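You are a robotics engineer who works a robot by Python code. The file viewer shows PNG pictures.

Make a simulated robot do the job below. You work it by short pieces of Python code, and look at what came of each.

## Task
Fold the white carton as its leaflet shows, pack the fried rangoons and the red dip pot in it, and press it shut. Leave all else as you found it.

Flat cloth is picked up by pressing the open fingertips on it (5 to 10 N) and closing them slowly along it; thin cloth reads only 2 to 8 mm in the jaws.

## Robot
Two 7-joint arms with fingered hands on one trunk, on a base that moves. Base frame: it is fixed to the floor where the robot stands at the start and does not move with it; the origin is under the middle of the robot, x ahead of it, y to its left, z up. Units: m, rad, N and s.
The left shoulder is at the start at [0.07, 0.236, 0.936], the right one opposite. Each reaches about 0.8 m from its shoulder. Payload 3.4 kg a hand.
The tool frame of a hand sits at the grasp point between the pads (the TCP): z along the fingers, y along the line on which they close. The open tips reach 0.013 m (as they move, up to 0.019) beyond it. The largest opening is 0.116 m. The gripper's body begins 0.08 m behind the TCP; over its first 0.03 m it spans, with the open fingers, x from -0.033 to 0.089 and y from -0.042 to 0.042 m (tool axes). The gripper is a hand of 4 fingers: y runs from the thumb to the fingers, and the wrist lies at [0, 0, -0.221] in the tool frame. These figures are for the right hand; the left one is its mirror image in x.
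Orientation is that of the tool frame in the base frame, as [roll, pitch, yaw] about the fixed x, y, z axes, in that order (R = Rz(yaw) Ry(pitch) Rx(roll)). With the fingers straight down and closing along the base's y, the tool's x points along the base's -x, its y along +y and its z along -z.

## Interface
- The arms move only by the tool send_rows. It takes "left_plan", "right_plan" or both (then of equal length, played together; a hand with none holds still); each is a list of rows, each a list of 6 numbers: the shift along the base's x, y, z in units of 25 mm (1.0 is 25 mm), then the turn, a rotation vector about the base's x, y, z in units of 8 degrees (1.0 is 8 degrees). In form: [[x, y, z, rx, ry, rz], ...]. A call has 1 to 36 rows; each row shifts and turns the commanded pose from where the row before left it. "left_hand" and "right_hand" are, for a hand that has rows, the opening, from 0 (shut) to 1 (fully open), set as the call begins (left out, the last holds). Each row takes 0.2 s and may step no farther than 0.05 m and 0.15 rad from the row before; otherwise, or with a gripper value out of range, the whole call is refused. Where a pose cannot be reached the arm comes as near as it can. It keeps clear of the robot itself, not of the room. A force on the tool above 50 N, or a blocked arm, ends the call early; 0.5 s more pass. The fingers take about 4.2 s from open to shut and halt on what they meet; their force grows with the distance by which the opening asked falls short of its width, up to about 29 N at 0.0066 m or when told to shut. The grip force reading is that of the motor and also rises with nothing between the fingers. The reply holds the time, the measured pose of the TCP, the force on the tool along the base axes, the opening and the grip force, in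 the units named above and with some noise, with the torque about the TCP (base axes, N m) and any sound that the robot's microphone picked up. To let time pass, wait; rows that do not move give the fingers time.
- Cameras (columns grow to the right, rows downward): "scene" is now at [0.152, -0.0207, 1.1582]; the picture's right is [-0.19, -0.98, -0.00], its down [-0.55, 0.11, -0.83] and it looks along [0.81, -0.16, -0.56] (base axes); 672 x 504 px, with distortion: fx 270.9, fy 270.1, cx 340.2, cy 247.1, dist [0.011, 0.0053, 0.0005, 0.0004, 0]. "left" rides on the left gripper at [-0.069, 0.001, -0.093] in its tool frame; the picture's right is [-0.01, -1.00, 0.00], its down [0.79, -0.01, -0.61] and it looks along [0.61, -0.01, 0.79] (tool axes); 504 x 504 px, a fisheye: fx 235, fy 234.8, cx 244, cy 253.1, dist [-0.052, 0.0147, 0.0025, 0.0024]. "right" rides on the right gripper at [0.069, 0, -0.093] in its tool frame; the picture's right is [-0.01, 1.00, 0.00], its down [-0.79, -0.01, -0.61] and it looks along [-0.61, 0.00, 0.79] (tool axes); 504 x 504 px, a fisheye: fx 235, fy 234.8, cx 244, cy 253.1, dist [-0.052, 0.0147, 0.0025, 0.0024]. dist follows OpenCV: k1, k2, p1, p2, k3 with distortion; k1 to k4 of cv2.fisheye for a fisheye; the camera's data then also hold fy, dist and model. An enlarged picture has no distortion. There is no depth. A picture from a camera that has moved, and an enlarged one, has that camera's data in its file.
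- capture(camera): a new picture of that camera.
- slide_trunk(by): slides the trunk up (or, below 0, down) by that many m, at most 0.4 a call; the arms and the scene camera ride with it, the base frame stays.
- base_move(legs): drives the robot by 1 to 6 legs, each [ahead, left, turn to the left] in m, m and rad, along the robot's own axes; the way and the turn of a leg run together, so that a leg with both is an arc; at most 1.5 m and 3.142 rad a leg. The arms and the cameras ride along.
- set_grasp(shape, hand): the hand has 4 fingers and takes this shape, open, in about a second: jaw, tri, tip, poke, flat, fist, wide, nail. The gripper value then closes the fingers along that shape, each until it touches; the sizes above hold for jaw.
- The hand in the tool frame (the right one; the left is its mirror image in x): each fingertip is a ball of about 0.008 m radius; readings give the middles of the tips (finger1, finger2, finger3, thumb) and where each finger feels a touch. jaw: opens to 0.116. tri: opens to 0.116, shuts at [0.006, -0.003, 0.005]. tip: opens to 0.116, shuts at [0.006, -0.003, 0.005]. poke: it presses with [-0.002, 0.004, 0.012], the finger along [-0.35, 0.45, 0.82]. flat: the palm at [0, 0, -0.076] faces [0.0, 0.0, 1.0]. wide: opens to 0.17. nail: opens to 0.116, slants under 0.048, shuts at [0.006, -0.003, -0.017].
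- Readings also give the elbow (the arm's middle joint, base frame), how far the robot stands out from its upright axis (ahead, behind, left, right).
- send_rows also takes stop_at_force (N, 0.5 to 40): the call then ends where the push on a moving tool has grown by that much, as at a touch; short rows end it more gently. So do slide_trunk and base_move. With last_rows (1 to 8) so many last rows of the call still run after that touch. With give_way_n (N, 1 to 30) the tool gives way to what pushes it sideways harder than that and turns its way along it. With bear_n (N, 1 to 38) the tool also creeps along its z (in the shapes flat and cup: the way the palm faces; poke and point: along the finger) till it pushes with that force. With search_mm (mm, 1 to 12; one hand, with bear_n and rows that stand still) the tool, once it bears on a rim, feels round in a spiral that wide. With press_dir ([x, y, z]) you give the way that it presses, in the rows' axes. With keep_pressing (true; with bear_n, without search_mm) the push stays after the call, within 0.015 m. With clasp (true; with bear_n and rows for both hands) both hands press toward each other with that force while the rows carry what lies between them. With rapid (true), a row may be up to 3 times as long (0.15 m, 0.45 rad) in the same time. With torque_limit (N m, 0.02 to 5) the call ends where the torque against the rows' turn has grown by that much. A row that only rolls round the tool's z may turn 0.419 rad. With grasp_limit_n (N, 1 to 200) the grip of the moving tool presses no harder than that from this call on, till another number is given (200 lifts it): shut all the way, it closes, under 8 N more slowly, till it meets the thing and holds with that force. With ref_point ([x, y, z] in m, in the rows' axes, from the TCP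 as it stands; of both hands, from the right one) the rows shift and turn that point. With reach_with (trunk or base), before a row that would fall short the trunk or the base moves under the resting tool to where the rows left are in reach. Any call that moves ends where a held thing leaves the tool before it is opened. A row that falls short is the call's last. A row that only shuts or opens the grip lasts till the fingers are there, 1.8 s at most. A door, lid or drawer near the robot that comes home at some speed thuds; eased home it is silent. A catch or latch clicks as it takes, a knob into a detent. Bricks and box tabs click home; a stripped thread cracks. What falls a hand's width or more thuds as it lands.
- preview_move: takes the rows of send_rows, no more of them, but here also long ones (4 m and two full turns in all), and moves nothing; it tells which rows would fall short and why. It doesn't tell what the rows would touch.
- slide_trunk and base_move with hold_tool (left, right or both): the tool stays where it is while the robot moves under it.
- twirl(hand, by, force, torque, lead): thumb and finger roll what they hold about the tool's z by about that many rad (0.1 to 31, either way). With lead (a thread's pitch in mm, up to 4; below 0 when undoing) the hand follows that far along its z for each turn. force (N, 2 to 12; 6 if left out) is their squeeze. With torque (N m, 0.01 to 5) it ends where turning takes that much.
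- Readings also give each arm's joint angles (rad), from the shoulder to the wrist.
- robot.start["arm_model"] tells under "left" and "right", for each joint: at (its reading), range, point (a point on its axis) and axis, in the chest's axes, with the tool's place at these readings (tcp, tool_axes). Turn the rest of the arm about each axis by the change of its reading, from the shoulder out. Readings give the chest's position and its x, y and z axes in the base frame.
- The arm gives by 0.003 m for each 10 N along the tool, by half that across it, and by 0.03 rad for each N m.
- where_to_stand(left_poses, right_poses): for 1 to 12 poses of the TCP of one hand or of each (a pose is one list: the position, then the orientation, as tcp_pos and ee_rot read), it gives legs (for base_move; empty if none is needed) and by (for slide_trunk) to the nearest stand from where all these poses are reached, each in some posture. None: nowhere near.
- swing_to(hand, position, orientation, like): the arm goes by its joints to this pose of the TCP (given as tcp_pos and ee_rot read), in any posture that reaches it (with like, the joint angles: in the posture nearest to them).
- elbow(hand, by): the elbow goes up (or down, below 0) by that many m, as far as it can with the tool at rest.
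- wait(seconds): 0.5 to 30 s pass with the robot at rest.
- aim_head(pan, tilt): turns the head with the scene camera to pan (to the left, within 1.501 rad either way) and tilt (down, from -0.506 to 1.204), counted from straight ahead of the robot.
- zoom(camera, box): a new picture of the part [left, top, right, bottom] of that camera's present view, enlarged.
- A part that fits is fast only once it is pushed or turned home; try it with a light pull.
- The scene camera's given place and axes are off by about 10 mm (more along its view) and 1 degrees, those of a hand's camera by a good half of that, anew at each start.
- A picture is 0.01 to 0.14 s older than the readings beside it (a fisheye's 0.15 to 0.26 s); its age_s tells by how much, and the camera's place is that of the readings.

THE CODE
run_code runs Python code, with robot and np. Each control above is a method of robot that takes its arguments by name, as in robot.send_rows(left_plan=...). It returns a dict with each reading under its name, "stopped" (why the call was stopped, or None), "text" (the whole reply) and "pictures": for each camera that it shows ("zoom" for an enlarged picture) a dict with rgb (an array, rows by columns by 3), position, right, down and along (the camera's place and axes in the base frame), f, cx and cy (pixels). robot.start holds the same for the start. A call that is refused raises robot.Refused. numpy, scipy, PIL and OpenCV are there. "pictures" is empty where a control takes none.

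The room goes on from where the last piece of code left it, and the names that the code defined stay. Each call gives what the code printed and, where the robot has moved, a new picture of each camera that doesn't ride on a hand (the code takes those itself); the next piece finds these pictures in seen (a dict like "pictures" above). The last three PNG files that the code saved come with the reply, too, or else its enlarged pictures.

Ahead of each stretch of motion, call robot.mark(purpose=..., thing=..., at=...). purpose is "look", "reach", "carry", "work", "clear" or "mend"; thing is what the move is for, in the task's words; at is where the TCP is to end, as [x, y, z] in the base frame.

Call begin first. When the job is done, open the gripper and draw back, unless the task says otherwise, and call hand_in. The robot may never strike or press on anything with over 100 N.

Request:
begin()

```text
The code runs in /workdir/runs/start0.
clock: 0.0
left_tcp_pos: [0.4107, -0.0201, 0.986]
left_ee_rot: [3.141, 0.0, 3.141]
left_force: [0.2, 0.9, -0.3]
left_wrist_torque: [-0.01, 0.01, -0.01]
left_gripper_width: 0.116
left_grip_force: 0.0
left_shape: jaw
left_fingertips: [[-0.0186, 0.0658, 0.0051], [0.0193, 0.066, 0.0052], [0.0187, -0.0661, 0.0049], [-0.0195, -0.0665, 0.0051]]
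left_joint angles: [2.049, 0.093, -1.285, 1.237, -1.192, 2.011, -0.271]
left_elbow: [0.309, 0.2336, 1.0703]
right_tcp_pos: [0.3676, -0.2999, 0.9564]
right_ee_rot: [3.141, -0.002, 3.142]
right_force: [-0.7, 0.2, -0.9]
right_wrist_torque: [-0.01, 0.03, -0.05]
right_gripper_width: 0.1159
right_grip_force: 0.2
right_shape: jaw
right_fingertips: [[0.019, 0.0664, 0.005], [-0.0189, 0.0667, 0.0057], [-0.0192, -0.066, 0.005], [0.0184, -0.0658, 0.0054]]
right_joint angles: [2.436, 1.152, -1.782, 1.874, -1.04, 2.011, 2.375]
right_elbow: [0.165, -0.4745, 1.0356]
trunk travel left (down, up): [-0.443, 0.497]
robot x, y, heading: [-0.0013, 0.0049, -0.001]
stands out: [0.506, 0.263, 0.303, 0.544]
chest position: [0.0025, -0.0006, 0.9364]
chest axes: [[1.0, 0.0, -0.0024], [0.0, 1.0, 0.0013], [0.0024, -0.0013, 1.0]]
head pan, tilt: [-0.19, 0.595]
at 0 s; pictures: scene
```

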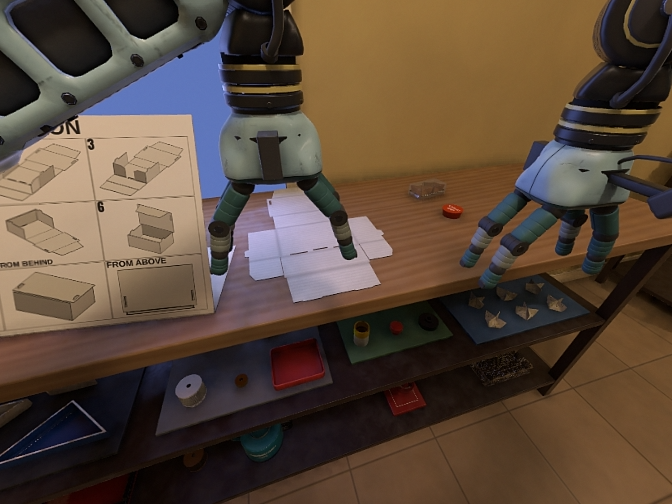

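```python
from PIL import Image
print(robot.start.keys())
print(robot.start["arm_model"])
def save(p,name):
    Image.fromarray(np.asarray(p['rgb']).astype(np.uint8)).save(name)
r=robot.zoom(camera="scene",box=[0,100,240,340]); save(r['pictures']['zoom'],'a.png'); print({k:v for k,v in r['pictures']['zoom'].items() if k!='rgb'})
r=robot.capture(camera="left"); save(r['pictures']['left'],'b.png'); print({k:v for k,v in r['pictures']['left'].items() if k!='rgb'})
r=robot.capture(camera="right"); save(r['pictures']['right'],'c.png')
```

```text
dict_keys(['stopped', 'text', 'clock', 'left_tcp_pos', 'left_ee_rot', 'left_force', 'left_wrist_torque', 'left_gripper_width', 'left_grip_force', 'left_shape', 'left_fingertips', 'left_joint angles', 'left_elbow', 'right_tcp_pos', 'right_ee_rot', 'right_force', 'right_wrist_torque', 'right_gripper_width', 'right_grip_force', 'right_shape', 'right_fingertips', 'right_joint angles', 'right_elbow', 'trunk travel left (down, up)', 'robot x, y, heading', 'stands out', 'chest position', 'chest axes', 'head pan, tilt', 'pictures', 'arm_model'])
{'left': {'at': [2.04849, 0.0932, -1.28404, 1.23744, -1.19154, 2.0101, -0.27088], 'range': [[-1.15192, 2.96706], [-0.40143, 2.56563], [-2.56563, 2.56563], [0.03491, 2.51327], [-2.86234, 2.86234], [-2.00713, 2.00713], [-3.00197, 3.00197]], 'point': [[0.0677, 0.1704, 0.0], [0.0677, 0.2373, -0.0001], [0.1402, 0.245, 0.0377], [0.3078, 0.2356, 0.1341], [0.3555, 0.1624, 0.1853], [0.4051, -0.0174, 0.2736], [0.4054, -0.0175, 0.2186]], 'axis': [[0.0, -1.0, 0.0013], [-0.4619, 0.0012, 0.8869], [-0.8831, -0.0937, -0.4598], [0.4664, -0.2827, -0.8382], [-0.2404, 0.8714, -0.4277], [0.9635, 0.2677, 0.004], [-0.0046, 0.0015, 1.0]], 'slides': [False, False, False, False, False, False, False], 'tcp': [0.4061, -0.0177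, 0.0522], 'tool_axes': [[-1.0, -0.0002, -0.0046], [-0.0002, 1.0, -0.0015], [0.0046, -0.0015, -1.0]]}, 'right': {'at': [2.43735, 1.15244, -1.78268, 1.87448, -1.04074, 2.01149, 2.37574], 'range': [[-1.15192, 2.96706], [-0.40143, 2.56563], [-2.56563, 2.56563], [0.03491, 2.51327], [-2.86234, 2.86234], [-2.00713, 2.00713], [-3.00197, 3.00197]], 'point': [[0.0677, -0.168, 0.0005], [0.0677, -0.2349, 0.0006], [0.0892, -0.3098, 0.0261], [0.1606, -0.4733, 0.1014], [0.2348, -0.4314, 0.1561], [0.3638, -0.2967, 0.2444], [0.364, -0.2968, 0.1894]], 'axis': [[0.0, -1.0, 0.0013], [0.7637, -0.0008, -0.6456], [0.2623, -0.9134, 0.3114], [-0.6225, 0.0864, 0.7778], [0.6251, 0.6528, 0.4278], [-0.7209, 0.693, -0.004], [0.0038, -0.0018, -1.0]], 'slides': [False, False, False, False, False, False, False], 'tcp': [0.3647, -0.2971, 0.023], 'tool_axes': [[-1.0, -0.0002, -0.0038], [-0.0002, 1.0, -0.0018], [0.0038, -0.0018, -1.0]]}}
{'position': array([ 0.152 , -0.0207,  1.1582]), 'right': array([-1.899e-01, -9.818e-01, -8.000e-04]), 'down': array([-0.5519,  0.1074, -0.827 ]), 'along': array([ 0.812 , -0.1566, -0.5622]), 'f': 571.5, 'cx': 716.9, 'cy': 309.7, 'age_s': 0.038}
{'position': array([ 0.4798, -0.0202,  1.0793]), 'right': array([ 0.0092, -1.    , -0.0022]), 'down': array([-0.7944, -0.0086,  0.6074]), 'along': array([-0.6074, -0.0038, -0.7944]), 'f': 235.0, 'cx': 244.0, 'cy': 253.1, 'fy': 234.8, 'dist': array([-0.052 ,  0.0147,  0.0025,  0.0024]), 'model': 'fisheye', 'age_s': 0.22}
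at 0 s; pictures: a.png, b.png, c.png
```

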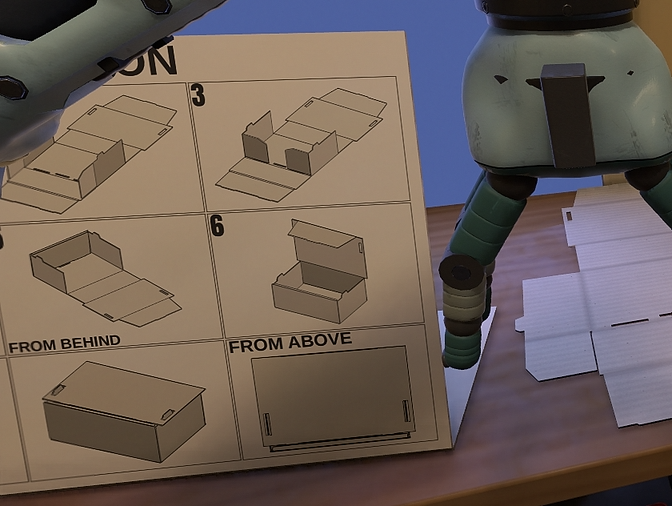

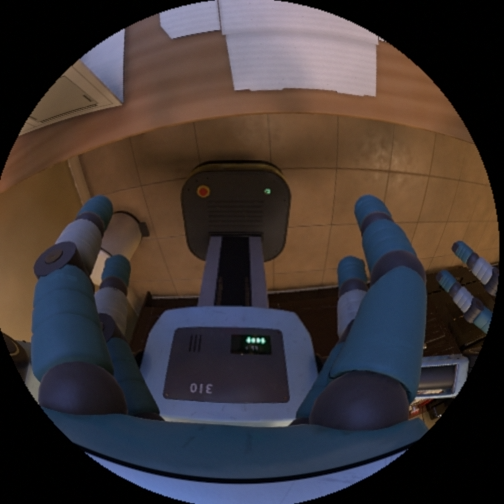

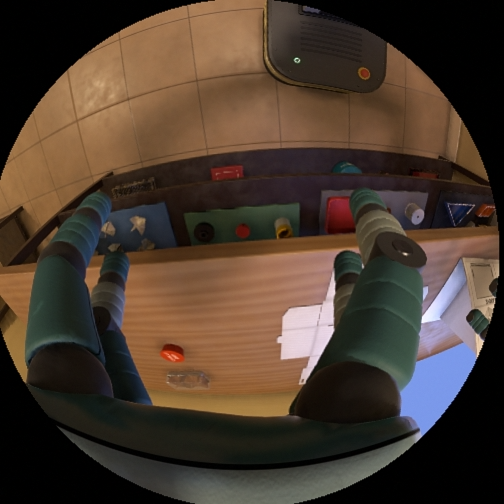

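```python
def Z(box,name,cam="scene"):
    r=robot.zoom(camera=cam,box=box); p=r['pictures']['zoom']; save(p,name); return p
z1=Z([390,160,490,235],'a.png')
z2=Z([430,260,610,360],'b.png')
s0=robot.start['pictures']['scene']
z0=Z([230,170,410,310],'d.png')
robot.mark(purpose="look",thing="leaflet",at=[0.41,-0.02,0.986])
r=robot.aim_head(pan=0.6,tilt=0.5)
print(r['text'])
save(r['pictures']['scene'],'c.png')
```

```text
clock: 1.5
left_tcp_pos: [0.411, -0.0203, 0.9861]
left_ee_rot: [3.141, -0.002, 3.141]
left_force: [-0.2, 0.1, 0.0]
left_wrist_torque: [0.0, -0.01, 0.0]
left_gripper_width: 0.116
left_grip_force: 0.1
left_shape: jaw
left_fingertips: [[-0.0186, 0.0658, 0.0051], [0.0193, 0.066, 0.0052], [0.0187, -0.0661, 0.0049], [-0.0195, -0.0665, 0.0051]]
left_joint angles: [2.049, 0.091, -1.285, 1.234, -1.192, 2.011, -0.272]
left_elbow: [0.309, 0.2336, 1.0703]
right_tcp_pos: [0.3679, -0.2997, 0.9567]
right_ee_rot: [3.14, -0.002, 3.142]
right_force: [-0.3, -0.1, 0.2]
right_wrist_torque: [0.0, 0.03, 0.02]
right_gripper_width: 0.1159
right_grip_force: 0.0
right_shape: jaw
right_fingertips: [[0.019, 0.0664, 0.005], [-0.0189, 0.0667, 0.0057], [-0.0192, -0.066, 0.005], [0.0184, -0.0658, 0.0054]]
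right_joint angles: [2.436, 1.152, -1.782, 1.873, -1.04, 2.012, 2.375]
right_elbow: [0.1619, -0.4746, 1.0376]
trunk travel left (down, up): [-0.443, 0.497]
robot x, y, heading: [-0.0013, 0.0049, -0.001]
stands out: [0.507, 0.263, 0.303, 0.544]
chest position: [0.0025, -0.0006, 0.9364]
chest axes: [[1.0, 0.0, -0.0024], [0.0, 1.0, 0.0013], [0.0024, -0.0013, 1.0]]
head pan, tilt: [0.599, 0.499]
Traceback (most recent call last):
  File "code2", line 11, in <module>
    save(r['pictures']['scene'],'c.png')
         ~~~~~~~~~~~~~^^^^^^^^^
KeyError: 'scene'
at 2 s; pictures: scene, a.png, b.png, d.png
```

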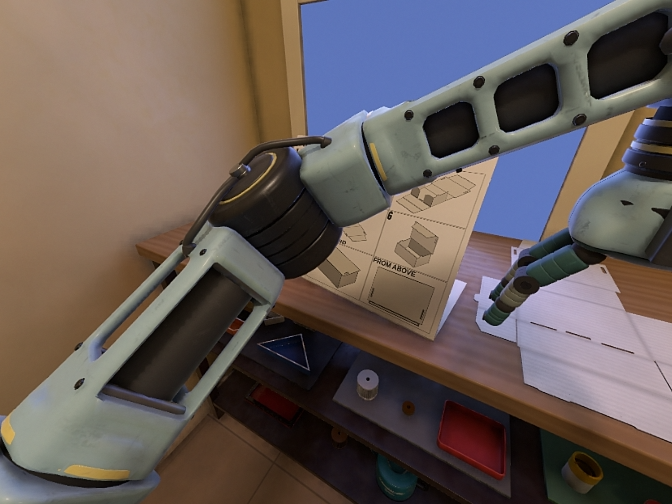

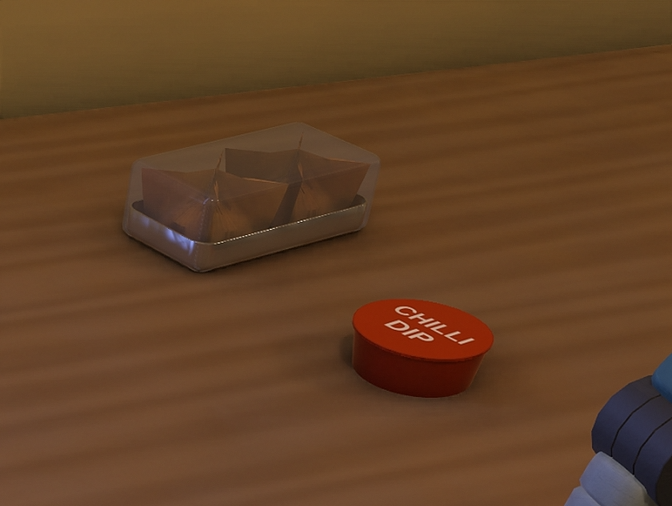

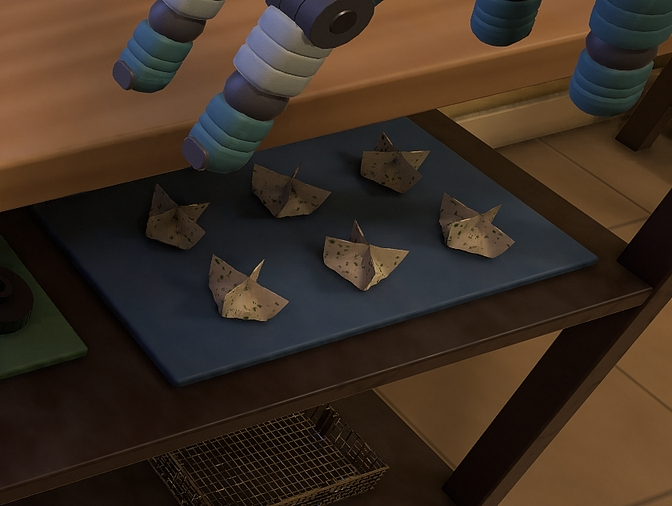

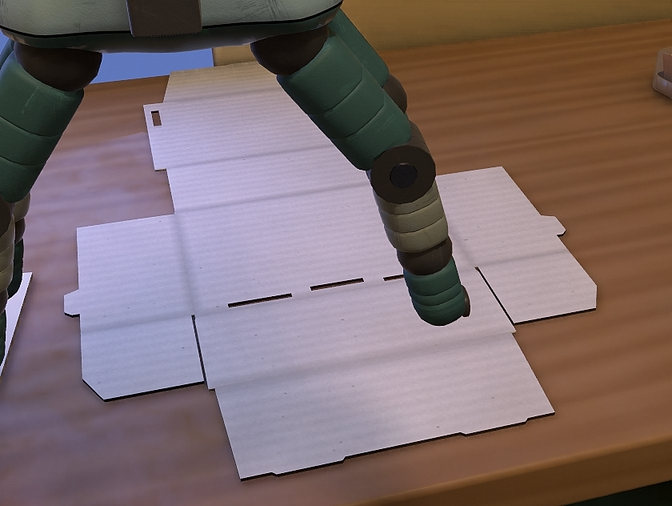

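```python
import cv2
from scipy.spatial.transform import Rotation as Rot
np.set_printoptions(precision=4,suppress=True,linewidth=150)
def Kof(p): return np.array([[p['f'],0,p['cx']],[0,p.get('fy',p['f']),p['cy']],[0,0,1.]])
def ray(p,u,v):
    pt=np.array([[[u,v]]],float)
    if p.get('model')=='fisheye': xy=cv2.fisheye.undistortPoints(pt,Kof(p),np.array(p['dist'],float))[0,0]
    elif 'dist' in p: xy=cv2.undistortPoints(pt,Kof(p),np.array(p['dist'],float))[0,0]
    else: xy=[(u-p['cx'])/p['f'],(v-p['cy'])/p.get('fy',p['f'])]
    d=xy[0]*np.array(p['right'])+xy[1]*np.array(p['down'])+np.array(p['along'])
    return np.array(p['position'],float),d/np.linalg.norm(d)
def onz(p,u,v,z):
    o,d=ray(p,u,v); return o+d*(z-o[2])/d[2]
def proj(p,X):
    X=np.atleast_2d(X)-np.array(p['position']); c=np.stack([X@np.array(p['right']),X@np.array(p['down']),X@np.array(p['along'])],1)
    if p.get('model')=='fisheye':
        r=np.hypot(c[:,0],c[:,1]); th=np.arctan2(r,c[:,2]); k=p['dist']; td=th*(1+k[0]*th**2+k[1]*th**4+k[2]*th**6+k[3]*th**8)
        return np.stack([p['f']*td*c[:,0]/r+p['cx'],p['fy']*td*c[:,1]/r+p['cy']],1)
    uv,_=cv2.projectPoints(c,np.zeros(3),np.zeros(3),Kof(p),np.array(p.get('dist',[0,0,0,0,0]),float)); return uv[:,0]
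def tri(*obs):
    A=np.zeros((3,3));b=np.zeros(3);R=[]
    for p,u,v in obs:
        o,d=ray(p,u,v);M=np.eye(3)-np.outer(d,d);A+=M;b+=M@o;R.append((o,M))
    X=np.linalg.solve(A,b); return X,[round(float(np.linalg.norm(M@(X-o))),4) for o,M in R]
def cap(c): return robot.capture(camera=c)['pictures'][c]
L0=cap('left');R0=cap('right')
zl=Z([140,0,400,140],'a.png','left')
zr=Z([250,260,370,400],'b.png','right')
zr2=Z([140,320,240,410],'c.png','right')
print({k:v for k,v in zl.items() if k!='rgb'},zl['rgb'].shape)
```

```text
{'position': array([ 0.4802, -0.0204,  1.0793]), 'right': array([ 0.0091, -1.    , -0.0032]), 'down': array([-0.7938, -0.0092,  0.6081]), 'along': array([-0.6081, -0.003 , -0.7939]), 'f': 117.5, 'cx': 251.8, 'cy': 251.8, 'age_s': 0.215} (504, 504, 3)
at 2 s; pictures: a.png, b.png, c.png
```

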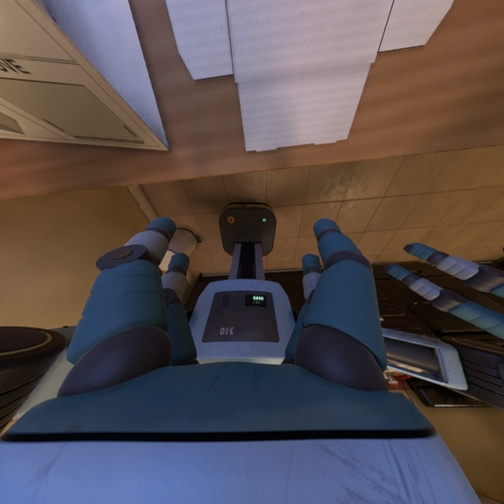

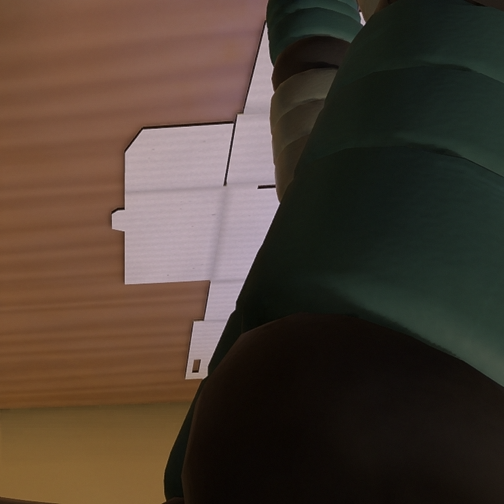

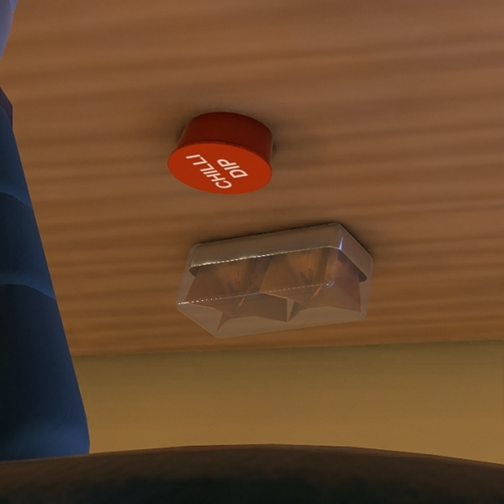

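```python
print(tri((z0,503,166),(zr,125,284)))  # right wall back corner
print(tri((z0,597,308),(zr,141,128)))
print(tri((z0,596,286),(zr,125,152)))
print(tri((z0,476,267),(zr,226,186)))
print(tri((z0,238,479),(zl,246,151)))
print(tri((z0,555,412),(zl,348,139)))
print(tri((z0,104,399),(zl,193,79)))
print(tri((z0,597,308),(zl,423,46)))
print('dip',tri((z1,423,329),(zr2,220,168)))
print('tray',tri((z1,198,271),(zr2,337,223)))
print('leaf',tri((s0,214,314),(zl,168,150)))
```

```text
(array([ 0.7952, -0.2189,  0.8057]), [0.0018, 0.0018])
(array([ 0.6048, -0.2263,  0.8038]), [0.003, 0.003])
(array([ 0.6284, -0.2341,  0.8036]), [0.0026, 0.0026])
(array([ 0.6604, -0.1635,  0.8069]), [0.002, 0.002])
(array([ 0.4947, -0.0065,  0.8153]), [0.0031, 0.0031])
(array([ 0.5099, -0.1697,  0.819 ]), [0.0035, 0.0035])
(array([0.5679, 0.062 , 0.8136]), [0.0018, 0.0018])
(array([ 0.5904, -0.2198,  0.8198]), [0.0014, 0.0014])
dip (array([ 0.7814, -0.4701,  0.8105]), [0.002, 0.002])
tray (array([ 0.888 , -0.4191,  0.7945]), [0.0017, 0.0017])
leaf (array([0.495 , 0.125 , 0.8139]), [0.0007, 0.0007])
at 2 s; pictures: none, as the robot has not moved
```

```python
robot.mark(purpose="look",thing="leaflet",at=[0.41,-0.02,1.266])
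r=robot.slide_trunk(by=0.28)
def st(r,h=('left','right')):
    print('t',r['clock'],'stop',r['stopped'])
    for s in h:
        print(s,np.array(r[s+'_tcp_pos']),np.array(r[s+'_ee_rot']),'F',r[s+'_force'],'T',r[s+'_wrist_torque'],'w',r[s+'_gripper_width'],'g',r[s+'_grip_force'])
    for k in r:
        if k not in robot.start: print('  ',k,r[k])
st(r)
```

```text
t 5.7 stop None
left [ 0.41   -0.0199  1.2663] [ 3.141 -0.002  3.141] F [-0.5, 0.0, -0.4] T [0.0, -0.03, 0.02] w 0.116 g 0.0
right [ 0.3698 -0.2991  1.2367] [ 3.14  -0.002  3.142] F [0.5, -0.7, 0.2] T [0.01, -0.02, 0.0] w 0.1159 g 0.1
at 6 s; pictures: scene
```

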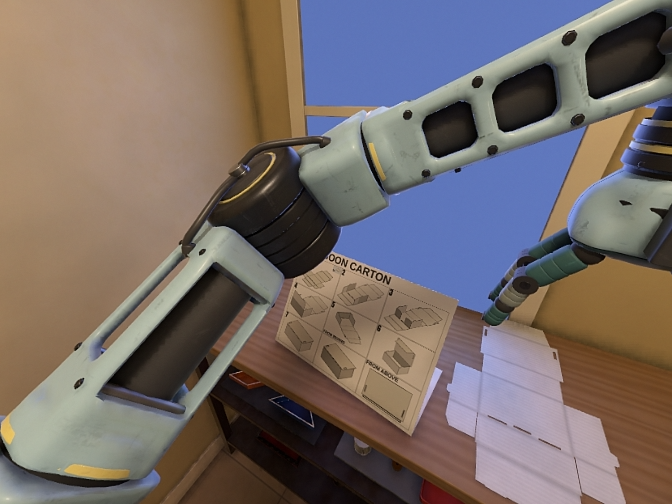

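```python
s1=seen['scene']
za=Z([270,245,470,440],'a.png')
zb=Z([282,255,394,339],'b.png')
zc=Z([272,305,384,389],'c.png')
```

```text
at 6 s; pictures: a.png, b.png, c.png
```

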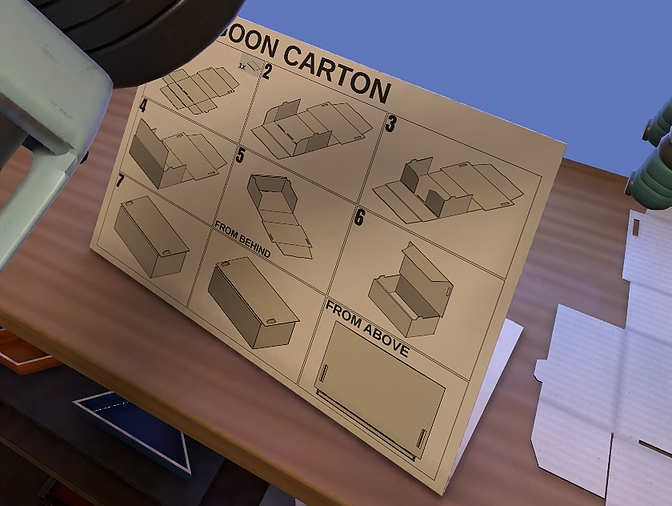

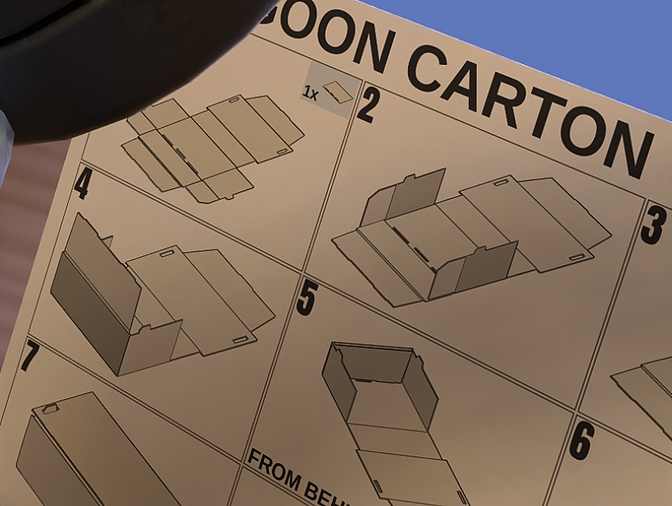

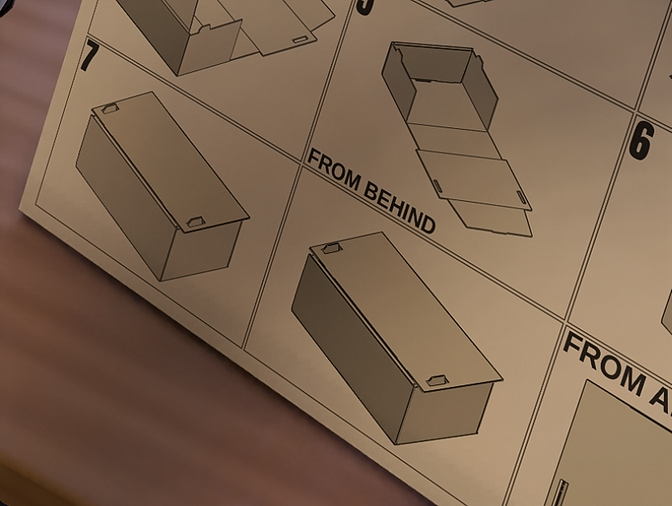

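```python
# leaflet plane: corners in za
bl=onz(za,90,247,0.81); br=onz(za,442,495,0.81); print(bl,br)
ex=(br-bl); W=np.linalg.norm(ex); ex/=W
o,d=ray(za,566,145); t=-( (o-br)@ex)/(d@ex); tr=o+t*d; print(tr,W,np.linalg.norm(tr-br))
def mosaic(pics,O,ex,ey,w,h,res):
    us,vs=np.meshgrid(np.arange(int(w/res))*res,np.arange(int(h/res))*res)
    X=O+us[...,None]*ex+vs[...,None]*ey
    acc=np.zeros(us.shape+(3,),np.uint8); best=np.zeros(us.shape)
    for p in pics:
        if 'dist' in p: uv=proj(p,X.reshape(-1,3)).reshape(us.shape+(2,)).astype(np.float32)
        else:
            Y=X-p['position']; zz=Y@p['along']; uv=np.stack([p['f']*(Y@p['right'])/zz+p['cx'],p['f']*(Y@p['down'])/zz+p['cy']],-1).astype(np.float32)
        H_,W_=p['rgb'].shape[:2]
        m=np.minimum(np.minimum(uv[...,0],W_-1-uv[...,0]),np.minimum(uv[...,1],H_-1-uv[...,1]))
        im=cv2.remap(np.asarray(p['rgb']).astype(np.uint8),uv[...,0],uv[...,1],cv2.INTER_CUBIC)
        s=m>best; acc[s]=im[s]; best[s]=m[s]
    return acc
lp=[robot.zoom(camera='scene',box=[u,v,u+112,v+84])['pictures']['zoom'] for u in (270,355) for v in (250,305,355)]
tr=br+np.array([0.3*np.sin(0.5),0,0.3*np.cos(0.5)])
# find the tilt so that the top right corner lies on its ray
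n=np.cross(ex,[0,0,1.]); n*=np.sign(n[0])
t=-((o-br)@ex)/(d@ex); tr=o+t*d
ey=(br-tr); Hh=np.linalg.norm(ey); ey/=Hh
M=mosaic(lp,bl-ey*Hh,ex,ey,W,Hh,0.00025)
Image.fromarray(M).save('a.png'); print(M.shape)
```

```text
[0.5095 0.5482 0.81  ] [0.4873 0.1125 0.81  ]
[0.6463 0.1044 1.0747] 0.4362461316132477 0.30891483340757964
(1235, 1744, 3)
at 6 s; pictures: a.png
```

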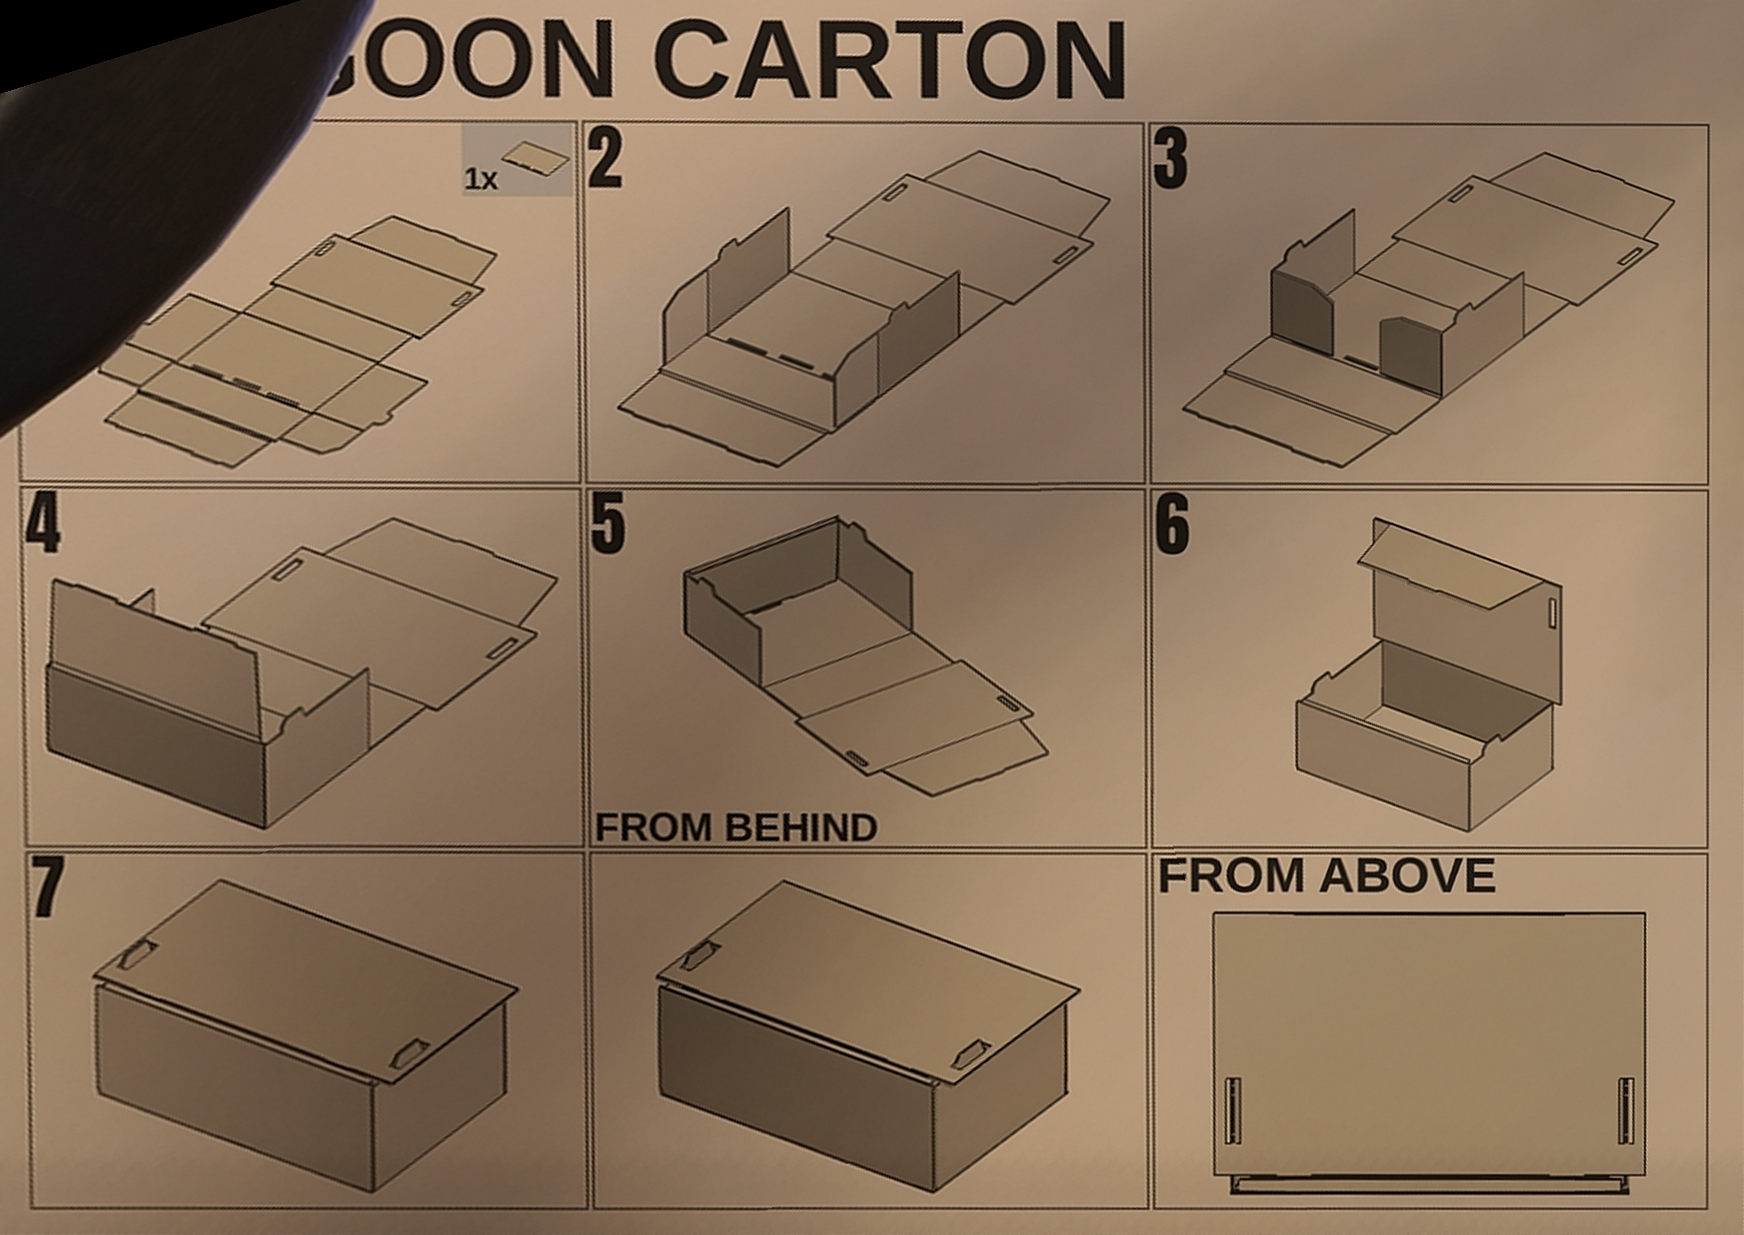

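```python
robot.mark(purpose="look",thing="white carton",at=[0.41,-0.02,1.266])
r=robot.aim_head(pan=-0.1,tilt=0.85)
s2=cap('scene'); print({k:v for k,v in s2.items() if k!='rgb'})
print(proj(s2,[[0.48,0.1,.81],[0.48,-0.26,.81],[1.05,0.1,.81],[1.05,-0.26,.81]]))
L1=cap('left');R1=cap('right'); save(L1,'a.png'); save(R1,'b.png')
```

```text
{'position': array([ 0.1412, -0.0106,  1.4132]), 'right': array([-0.0997, -0.995 , -0.001 ]), 'down': array([-0.7492,  0.0758, -0.658 ]), 'along': array([ 0.6548, -0.0648, -0.753 ]), 'f': 270.9, 'cx': 340.2, 'cy': 247.1, 'fy': 270.1, 'dist': array([0.011 , 0.0053, 0.0005, 0.0004, 0.    ]), 'model': 'radial', 'age_s': 0.049}
[[282.1375 308.3451]
 [424.5082 295.6623]
 [288.1659 175.6297]
 [380.4628 170.2552]]
at 7 s; pictures: scene, a.png, b.png
```

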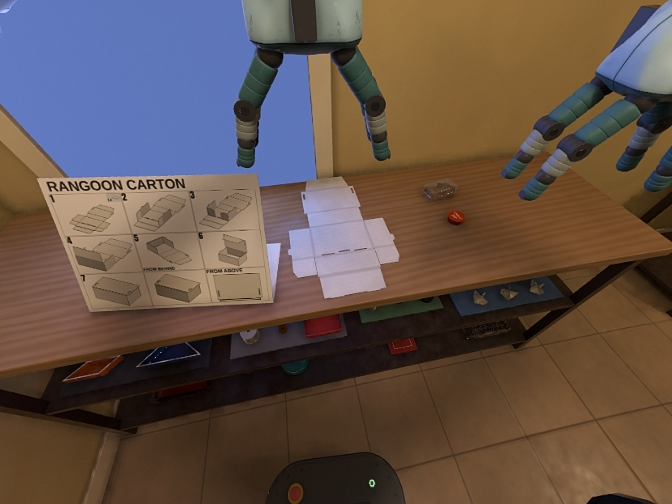

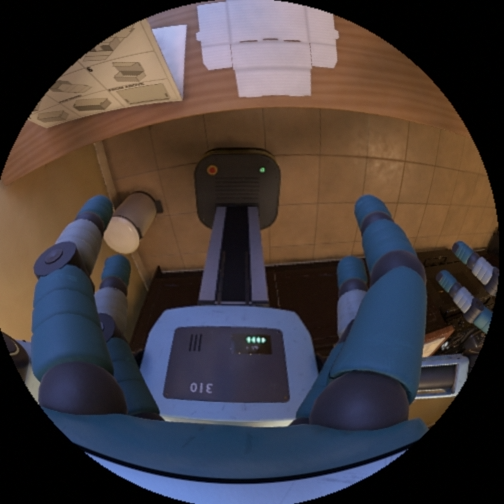

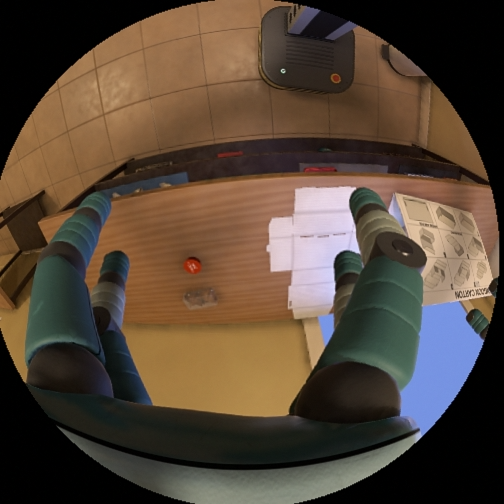

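```python
def zz(box,cam='scene'): return robot.zoom(camera=cam,box=[int(b) for b in box])['pictures']['zoom']
cp=[zz([286,170,398,254]),zz([290,220,402,304])]
def topmap(pics,x0,x1,y0,y1,z,res=0.0005,grid=0.05,name='a.png',pts=None):
    M=mosaic(pics,np.array([x1,y1,z]),np.array([0,-1.,0]),np.array([-1.,0,0]),y1-y0,x1-x0,res).copy()
    for x in np.arange(np.ceil(x0/grid)*grid,x1,grid):
        v=int(round((x1-x)/res)); cv2.line(M,(0,v),(12,v),(0,255,0),1); cv2.putText(M,'%.2f'%x,(14,v+4),0,0.45,(0,255,0),1)
    for y in np.arange(np.ceil(y0/grid)*grid,y1,grid):
        u=int(round((y1-y)/res)); cv2.line(M,(u,0),(u,12),(0,255,0),1); cv2.putText(M,'%.2f'%y,(u-18,26),0,0.45,(0,255,0),1)
    Image.fromarray(M).save(name); return M
M=topmap(cp,0.44,1.08,-0.28,0.12,0.81)
save(cp[0],'b.png'); save(cp[1],'c.png')
```

```text
at 7 s; pictures: a.png, b.png, c.png
```

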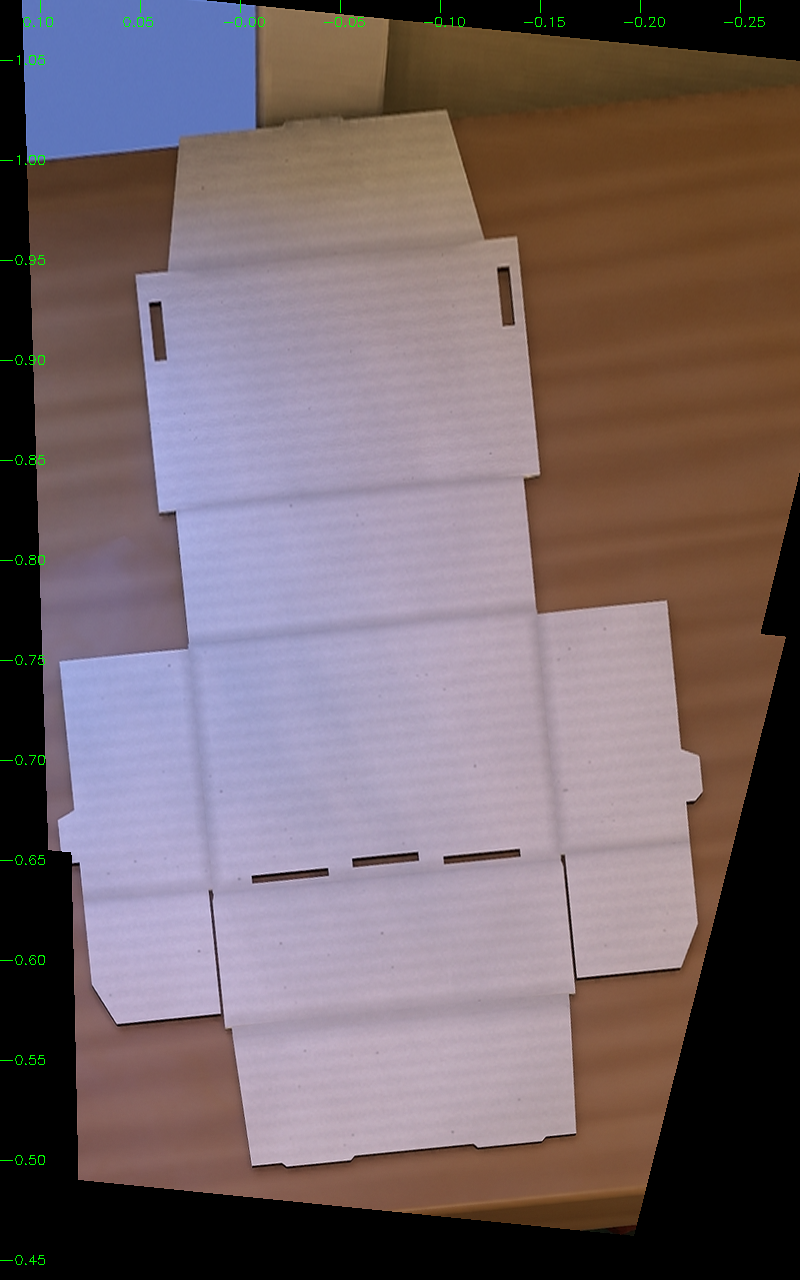

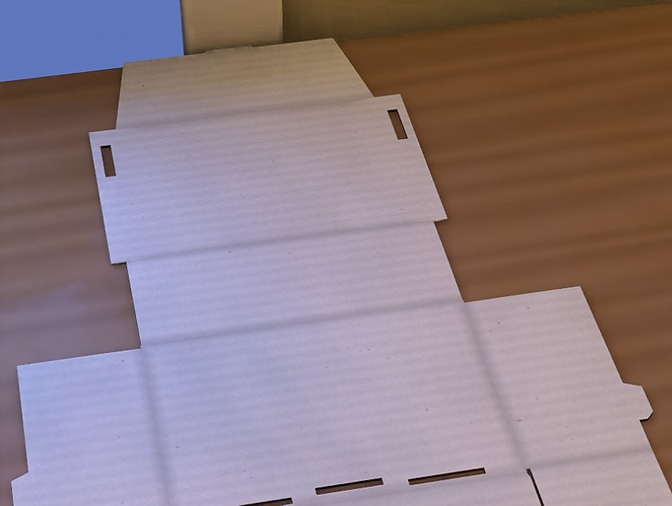

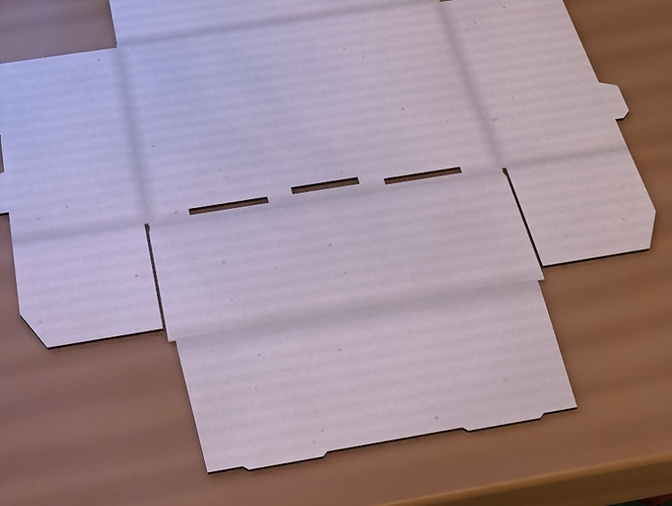

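```python
cp.append(zz([270,215,382,299]))
Ma=topmap(cp,0.44,1.08,-0.28,0.12,0.81,name='t.png')
Mb=topmap([z0],0.44,1.08,-0.28,0.12,0.81,name='t.png')
ov=np.stack([Ma.mean(2),Mb.mean(2),Mb.mean(2)],-1).astype(np.uint8)
Image.fromarray(np.hstack([Mb,ov])).save('a.png')
hl=zz([210,10,430,175]); save(hl,'b.png')
hr=zz([480,70,672,214]); save(hr,'c.png')
```

```text
at 7 s; pictures: a.png, b.png, c.png
```

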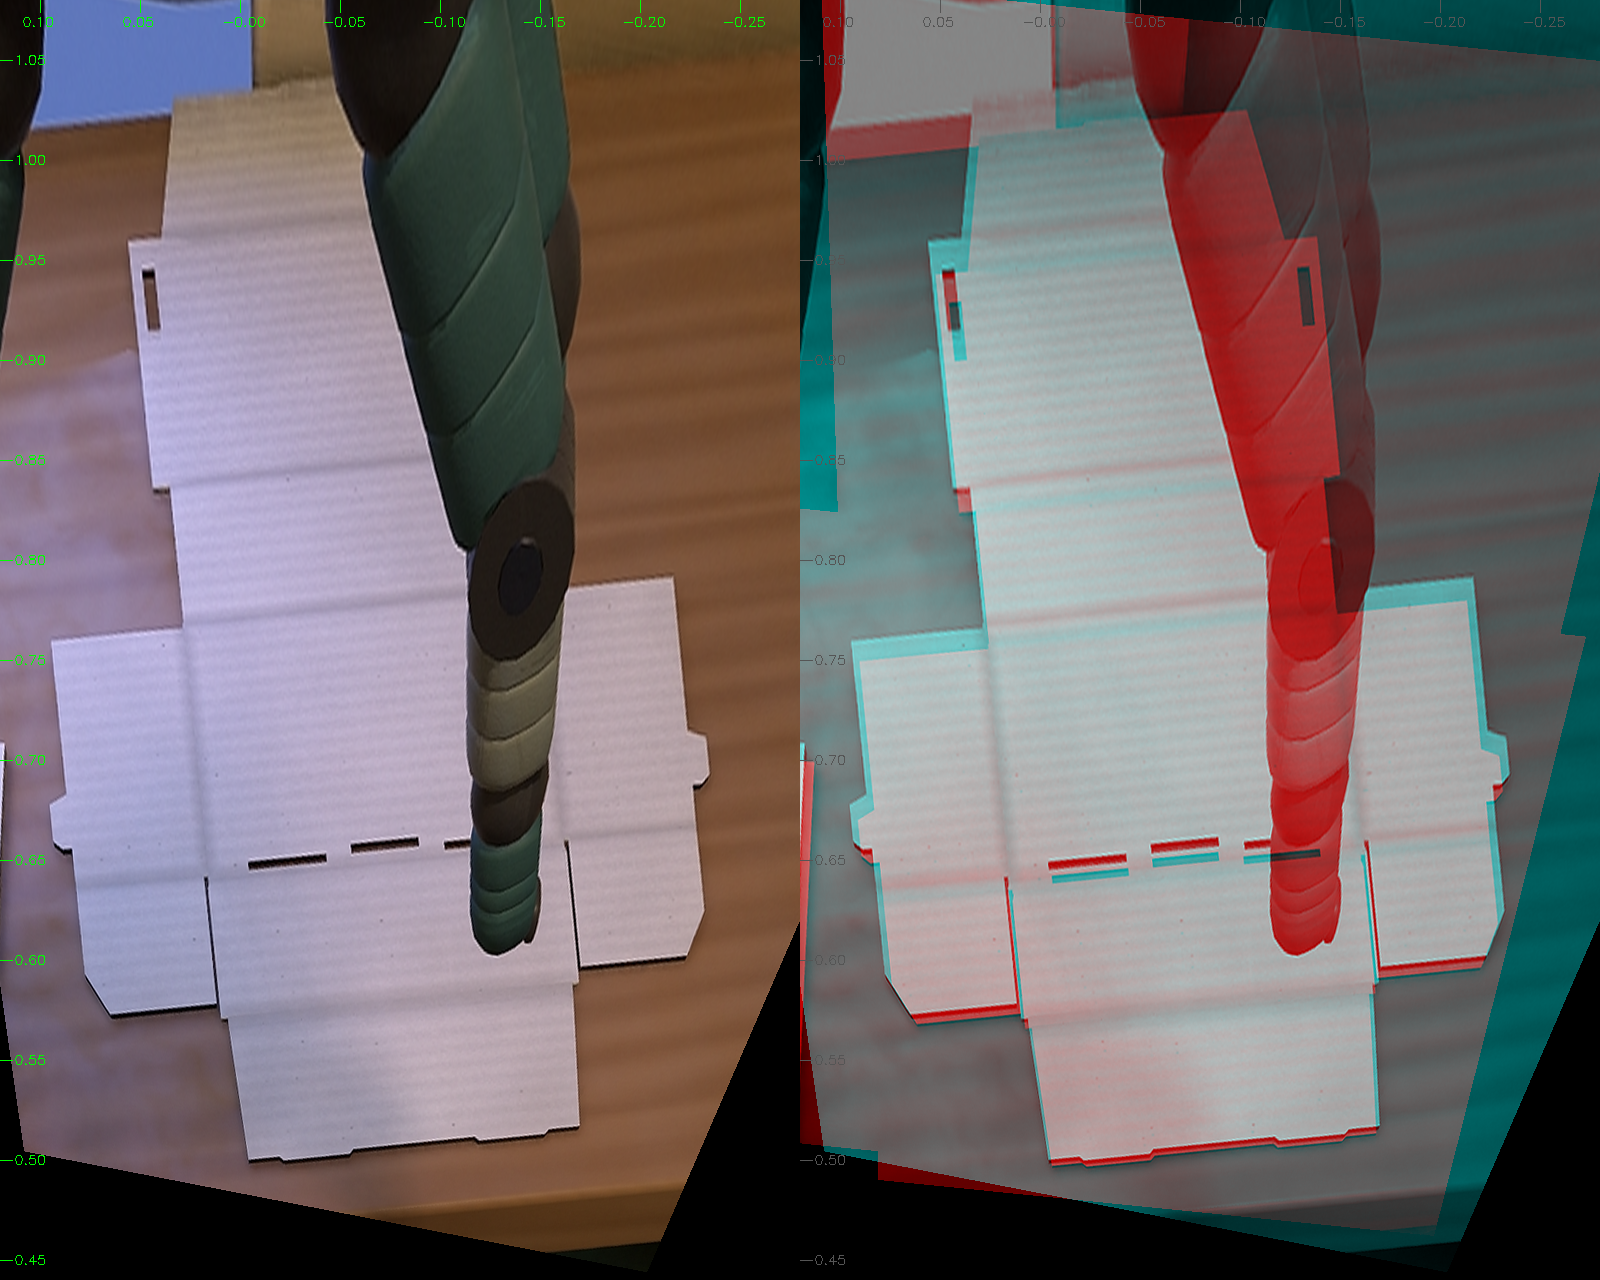

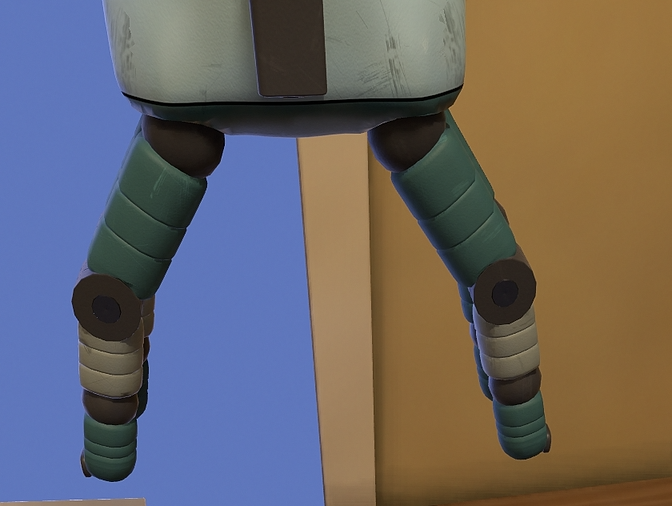

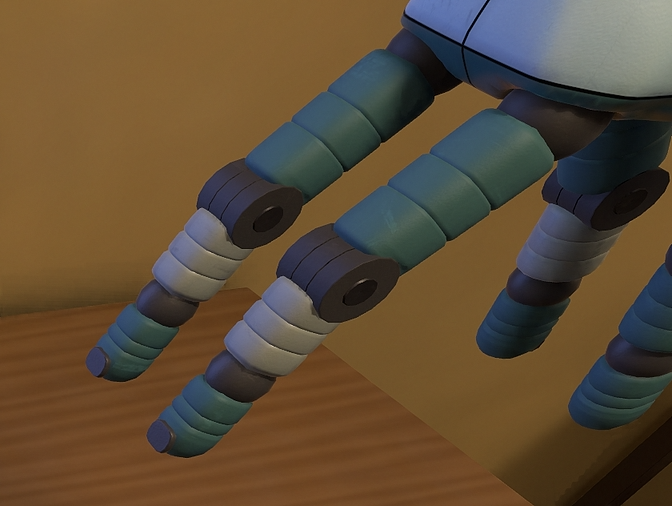

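```python
print('table edge',[onz(s2,u,v,0.81) for u,v in [(10,369),(200,336),(400,298),(660,252)]])
print('base front',tri((s2,335,452),(R1,305,93)), tri((s2,372,483),(R1,283,71),(L1,262,170)))
print('leg foot',onz(s2,520,348,0))
print('shelf front',tri((s0,604,322),(s2,571,303)), tri((s0,556,380),(s2,531,338)))
def onx(p,u,v,x):
    o,d=ray(p,u,v); return o+d*(x-o[0])/d[0]
T=np.array([0.41,-0.0199,1.2663])
for n,uv in dict(tipL=(110,456),dipL=(110,398),pipL=(106,303),mcpL=(183,138),tipR=(523,434),dipR=(516,378),pipR=(504,286),mcpR=(408,134)).items():
    print(n,onx(hl,*uv,0.391)-T)
print(r['stands out'],r['chest position'])
```

```text
table edge [array([0.3996, 0.6544, 0.81  ]), array([0.4284, 0.284 , 0.81  ]), array([ 0.4795, -0.1962,  0.81  ]), array([ 0.5567, -0.9635,  0.81  ])]
base front (array([ 0.232 , -0.0011,  0.1543]), [0.004, 0.004]) (array([ 0.133 , -0.1165,  0.207 ]), [0.0058, 0.0061, 0.0035])
leg foot [ 0.5834 -0.9901  0.    ]
shelf front (array([ 0.5831, -0.963 ,  0.461 ]), [0.0065, 0.0065]) (array([ 0.6367, -1.0936, -0.023 ]), [0.0, 0.0])
tipL [-0.019   0.0778  0.0019]
dipL [-0.019   0.0728  0.0213]
pipL [-0.019   0.0668  0.049 ]
mcpL [-0.019   0.038   0.0873]
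tipR [-0.019  -0.0577  0.0018]
dipR [-0.019  -0.0532  0.0213]
pipR [-0.019  -0.0467  0.0491]
mcpR [-0.019  -0.0183  0.0868]
[0.507, 0.263, 0.303, 0.544] [0.0027, -0.002, 1.2158]
at 7 s; pictures: none, as the robot has not moved
```

```python
# keep sharp pictures from this stand for the camera calibration
fz=[zz([410,165,522,249])]; rz=[zz([255,175,365,325],'right'),zz([160,240,240,320],'right')]
robot.mark(purpose="reach",thing="white carton",at=[0.55,-0.27,1.266])
r=robot.base_move(legs=[[0.123,-0.303,0.102]]); st(r); print(r['robot x, y, heading'],r['chest position'],r['chest axes'])
r=robot.aim_head(pan=0.0,tilt=1.0)
```

```text
t 9.8 stop None
left [ 0.5529 -0.2785  1.2656] [ 3.138 -0.002 -3.041] F [0.0, 0.5, -0.3] T [-0.03, -0.03, 0.0] w 0.116 g 0.2
right [ 0.5386 -0.5604  1.2365] [ 3.137 -0.003 -3.042] F [1.1, 0.1, 0.0] T [0.02, -0.02, 0.0] w 0.1159 g 0.0
[0.1384, -0.2963, 0.103] [0.1426, -0.3011, 1.2159] [[0.995, 0.0998, -0.0027], [-0.0998, 0.995, 0.0024], [0.003, -0.0021, 1.0]]
at 11 s; pictures: scene, 036_zoom.png, 037_zoom.png, 038_zoom.png
```

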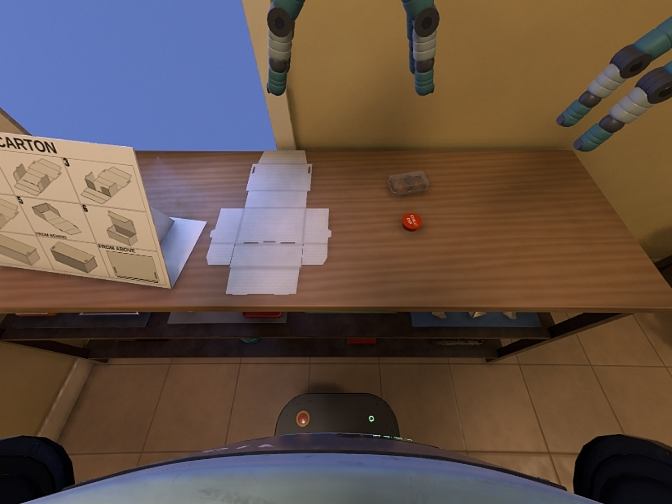

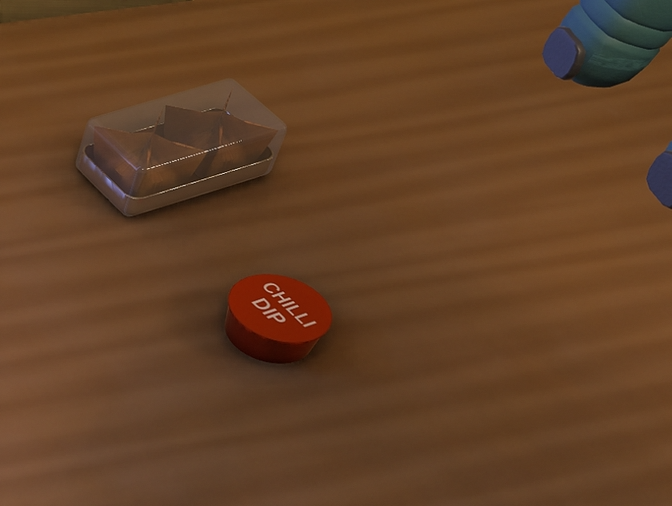

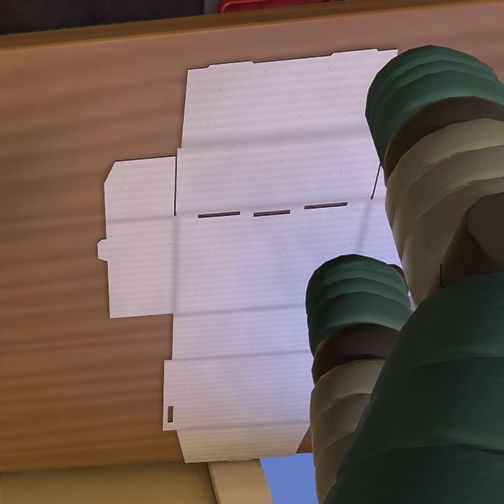

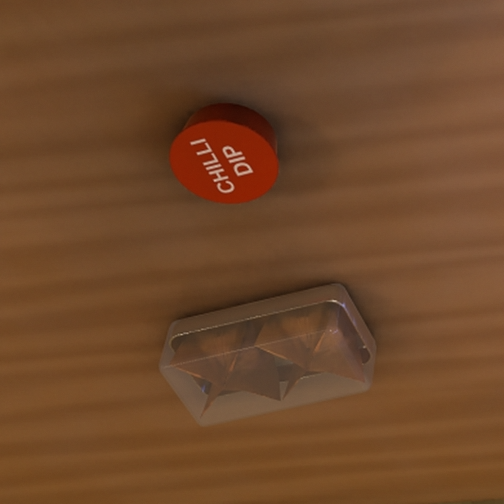

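```python
s3=seen['scene']; S3=r
c3=[zz([200,195,340,300]),zz([215,143,327,227])]
f3=zz([360,160,472,244])
h3=zz([255,0,445,142])
r3=zz([190,160,400,370],'right'); l3=zz([110,0,270,160],'left')
save(c3[0],'a.png'); save(f3,'b.png')
Image.fromarray(np.hstack([h3['rgb'][:502],r3['rgb'][:502],l3['rgb'][:502]])).save('c.png')
```

```text
at 11 s; pictures: a.png, b.png, c.png
```

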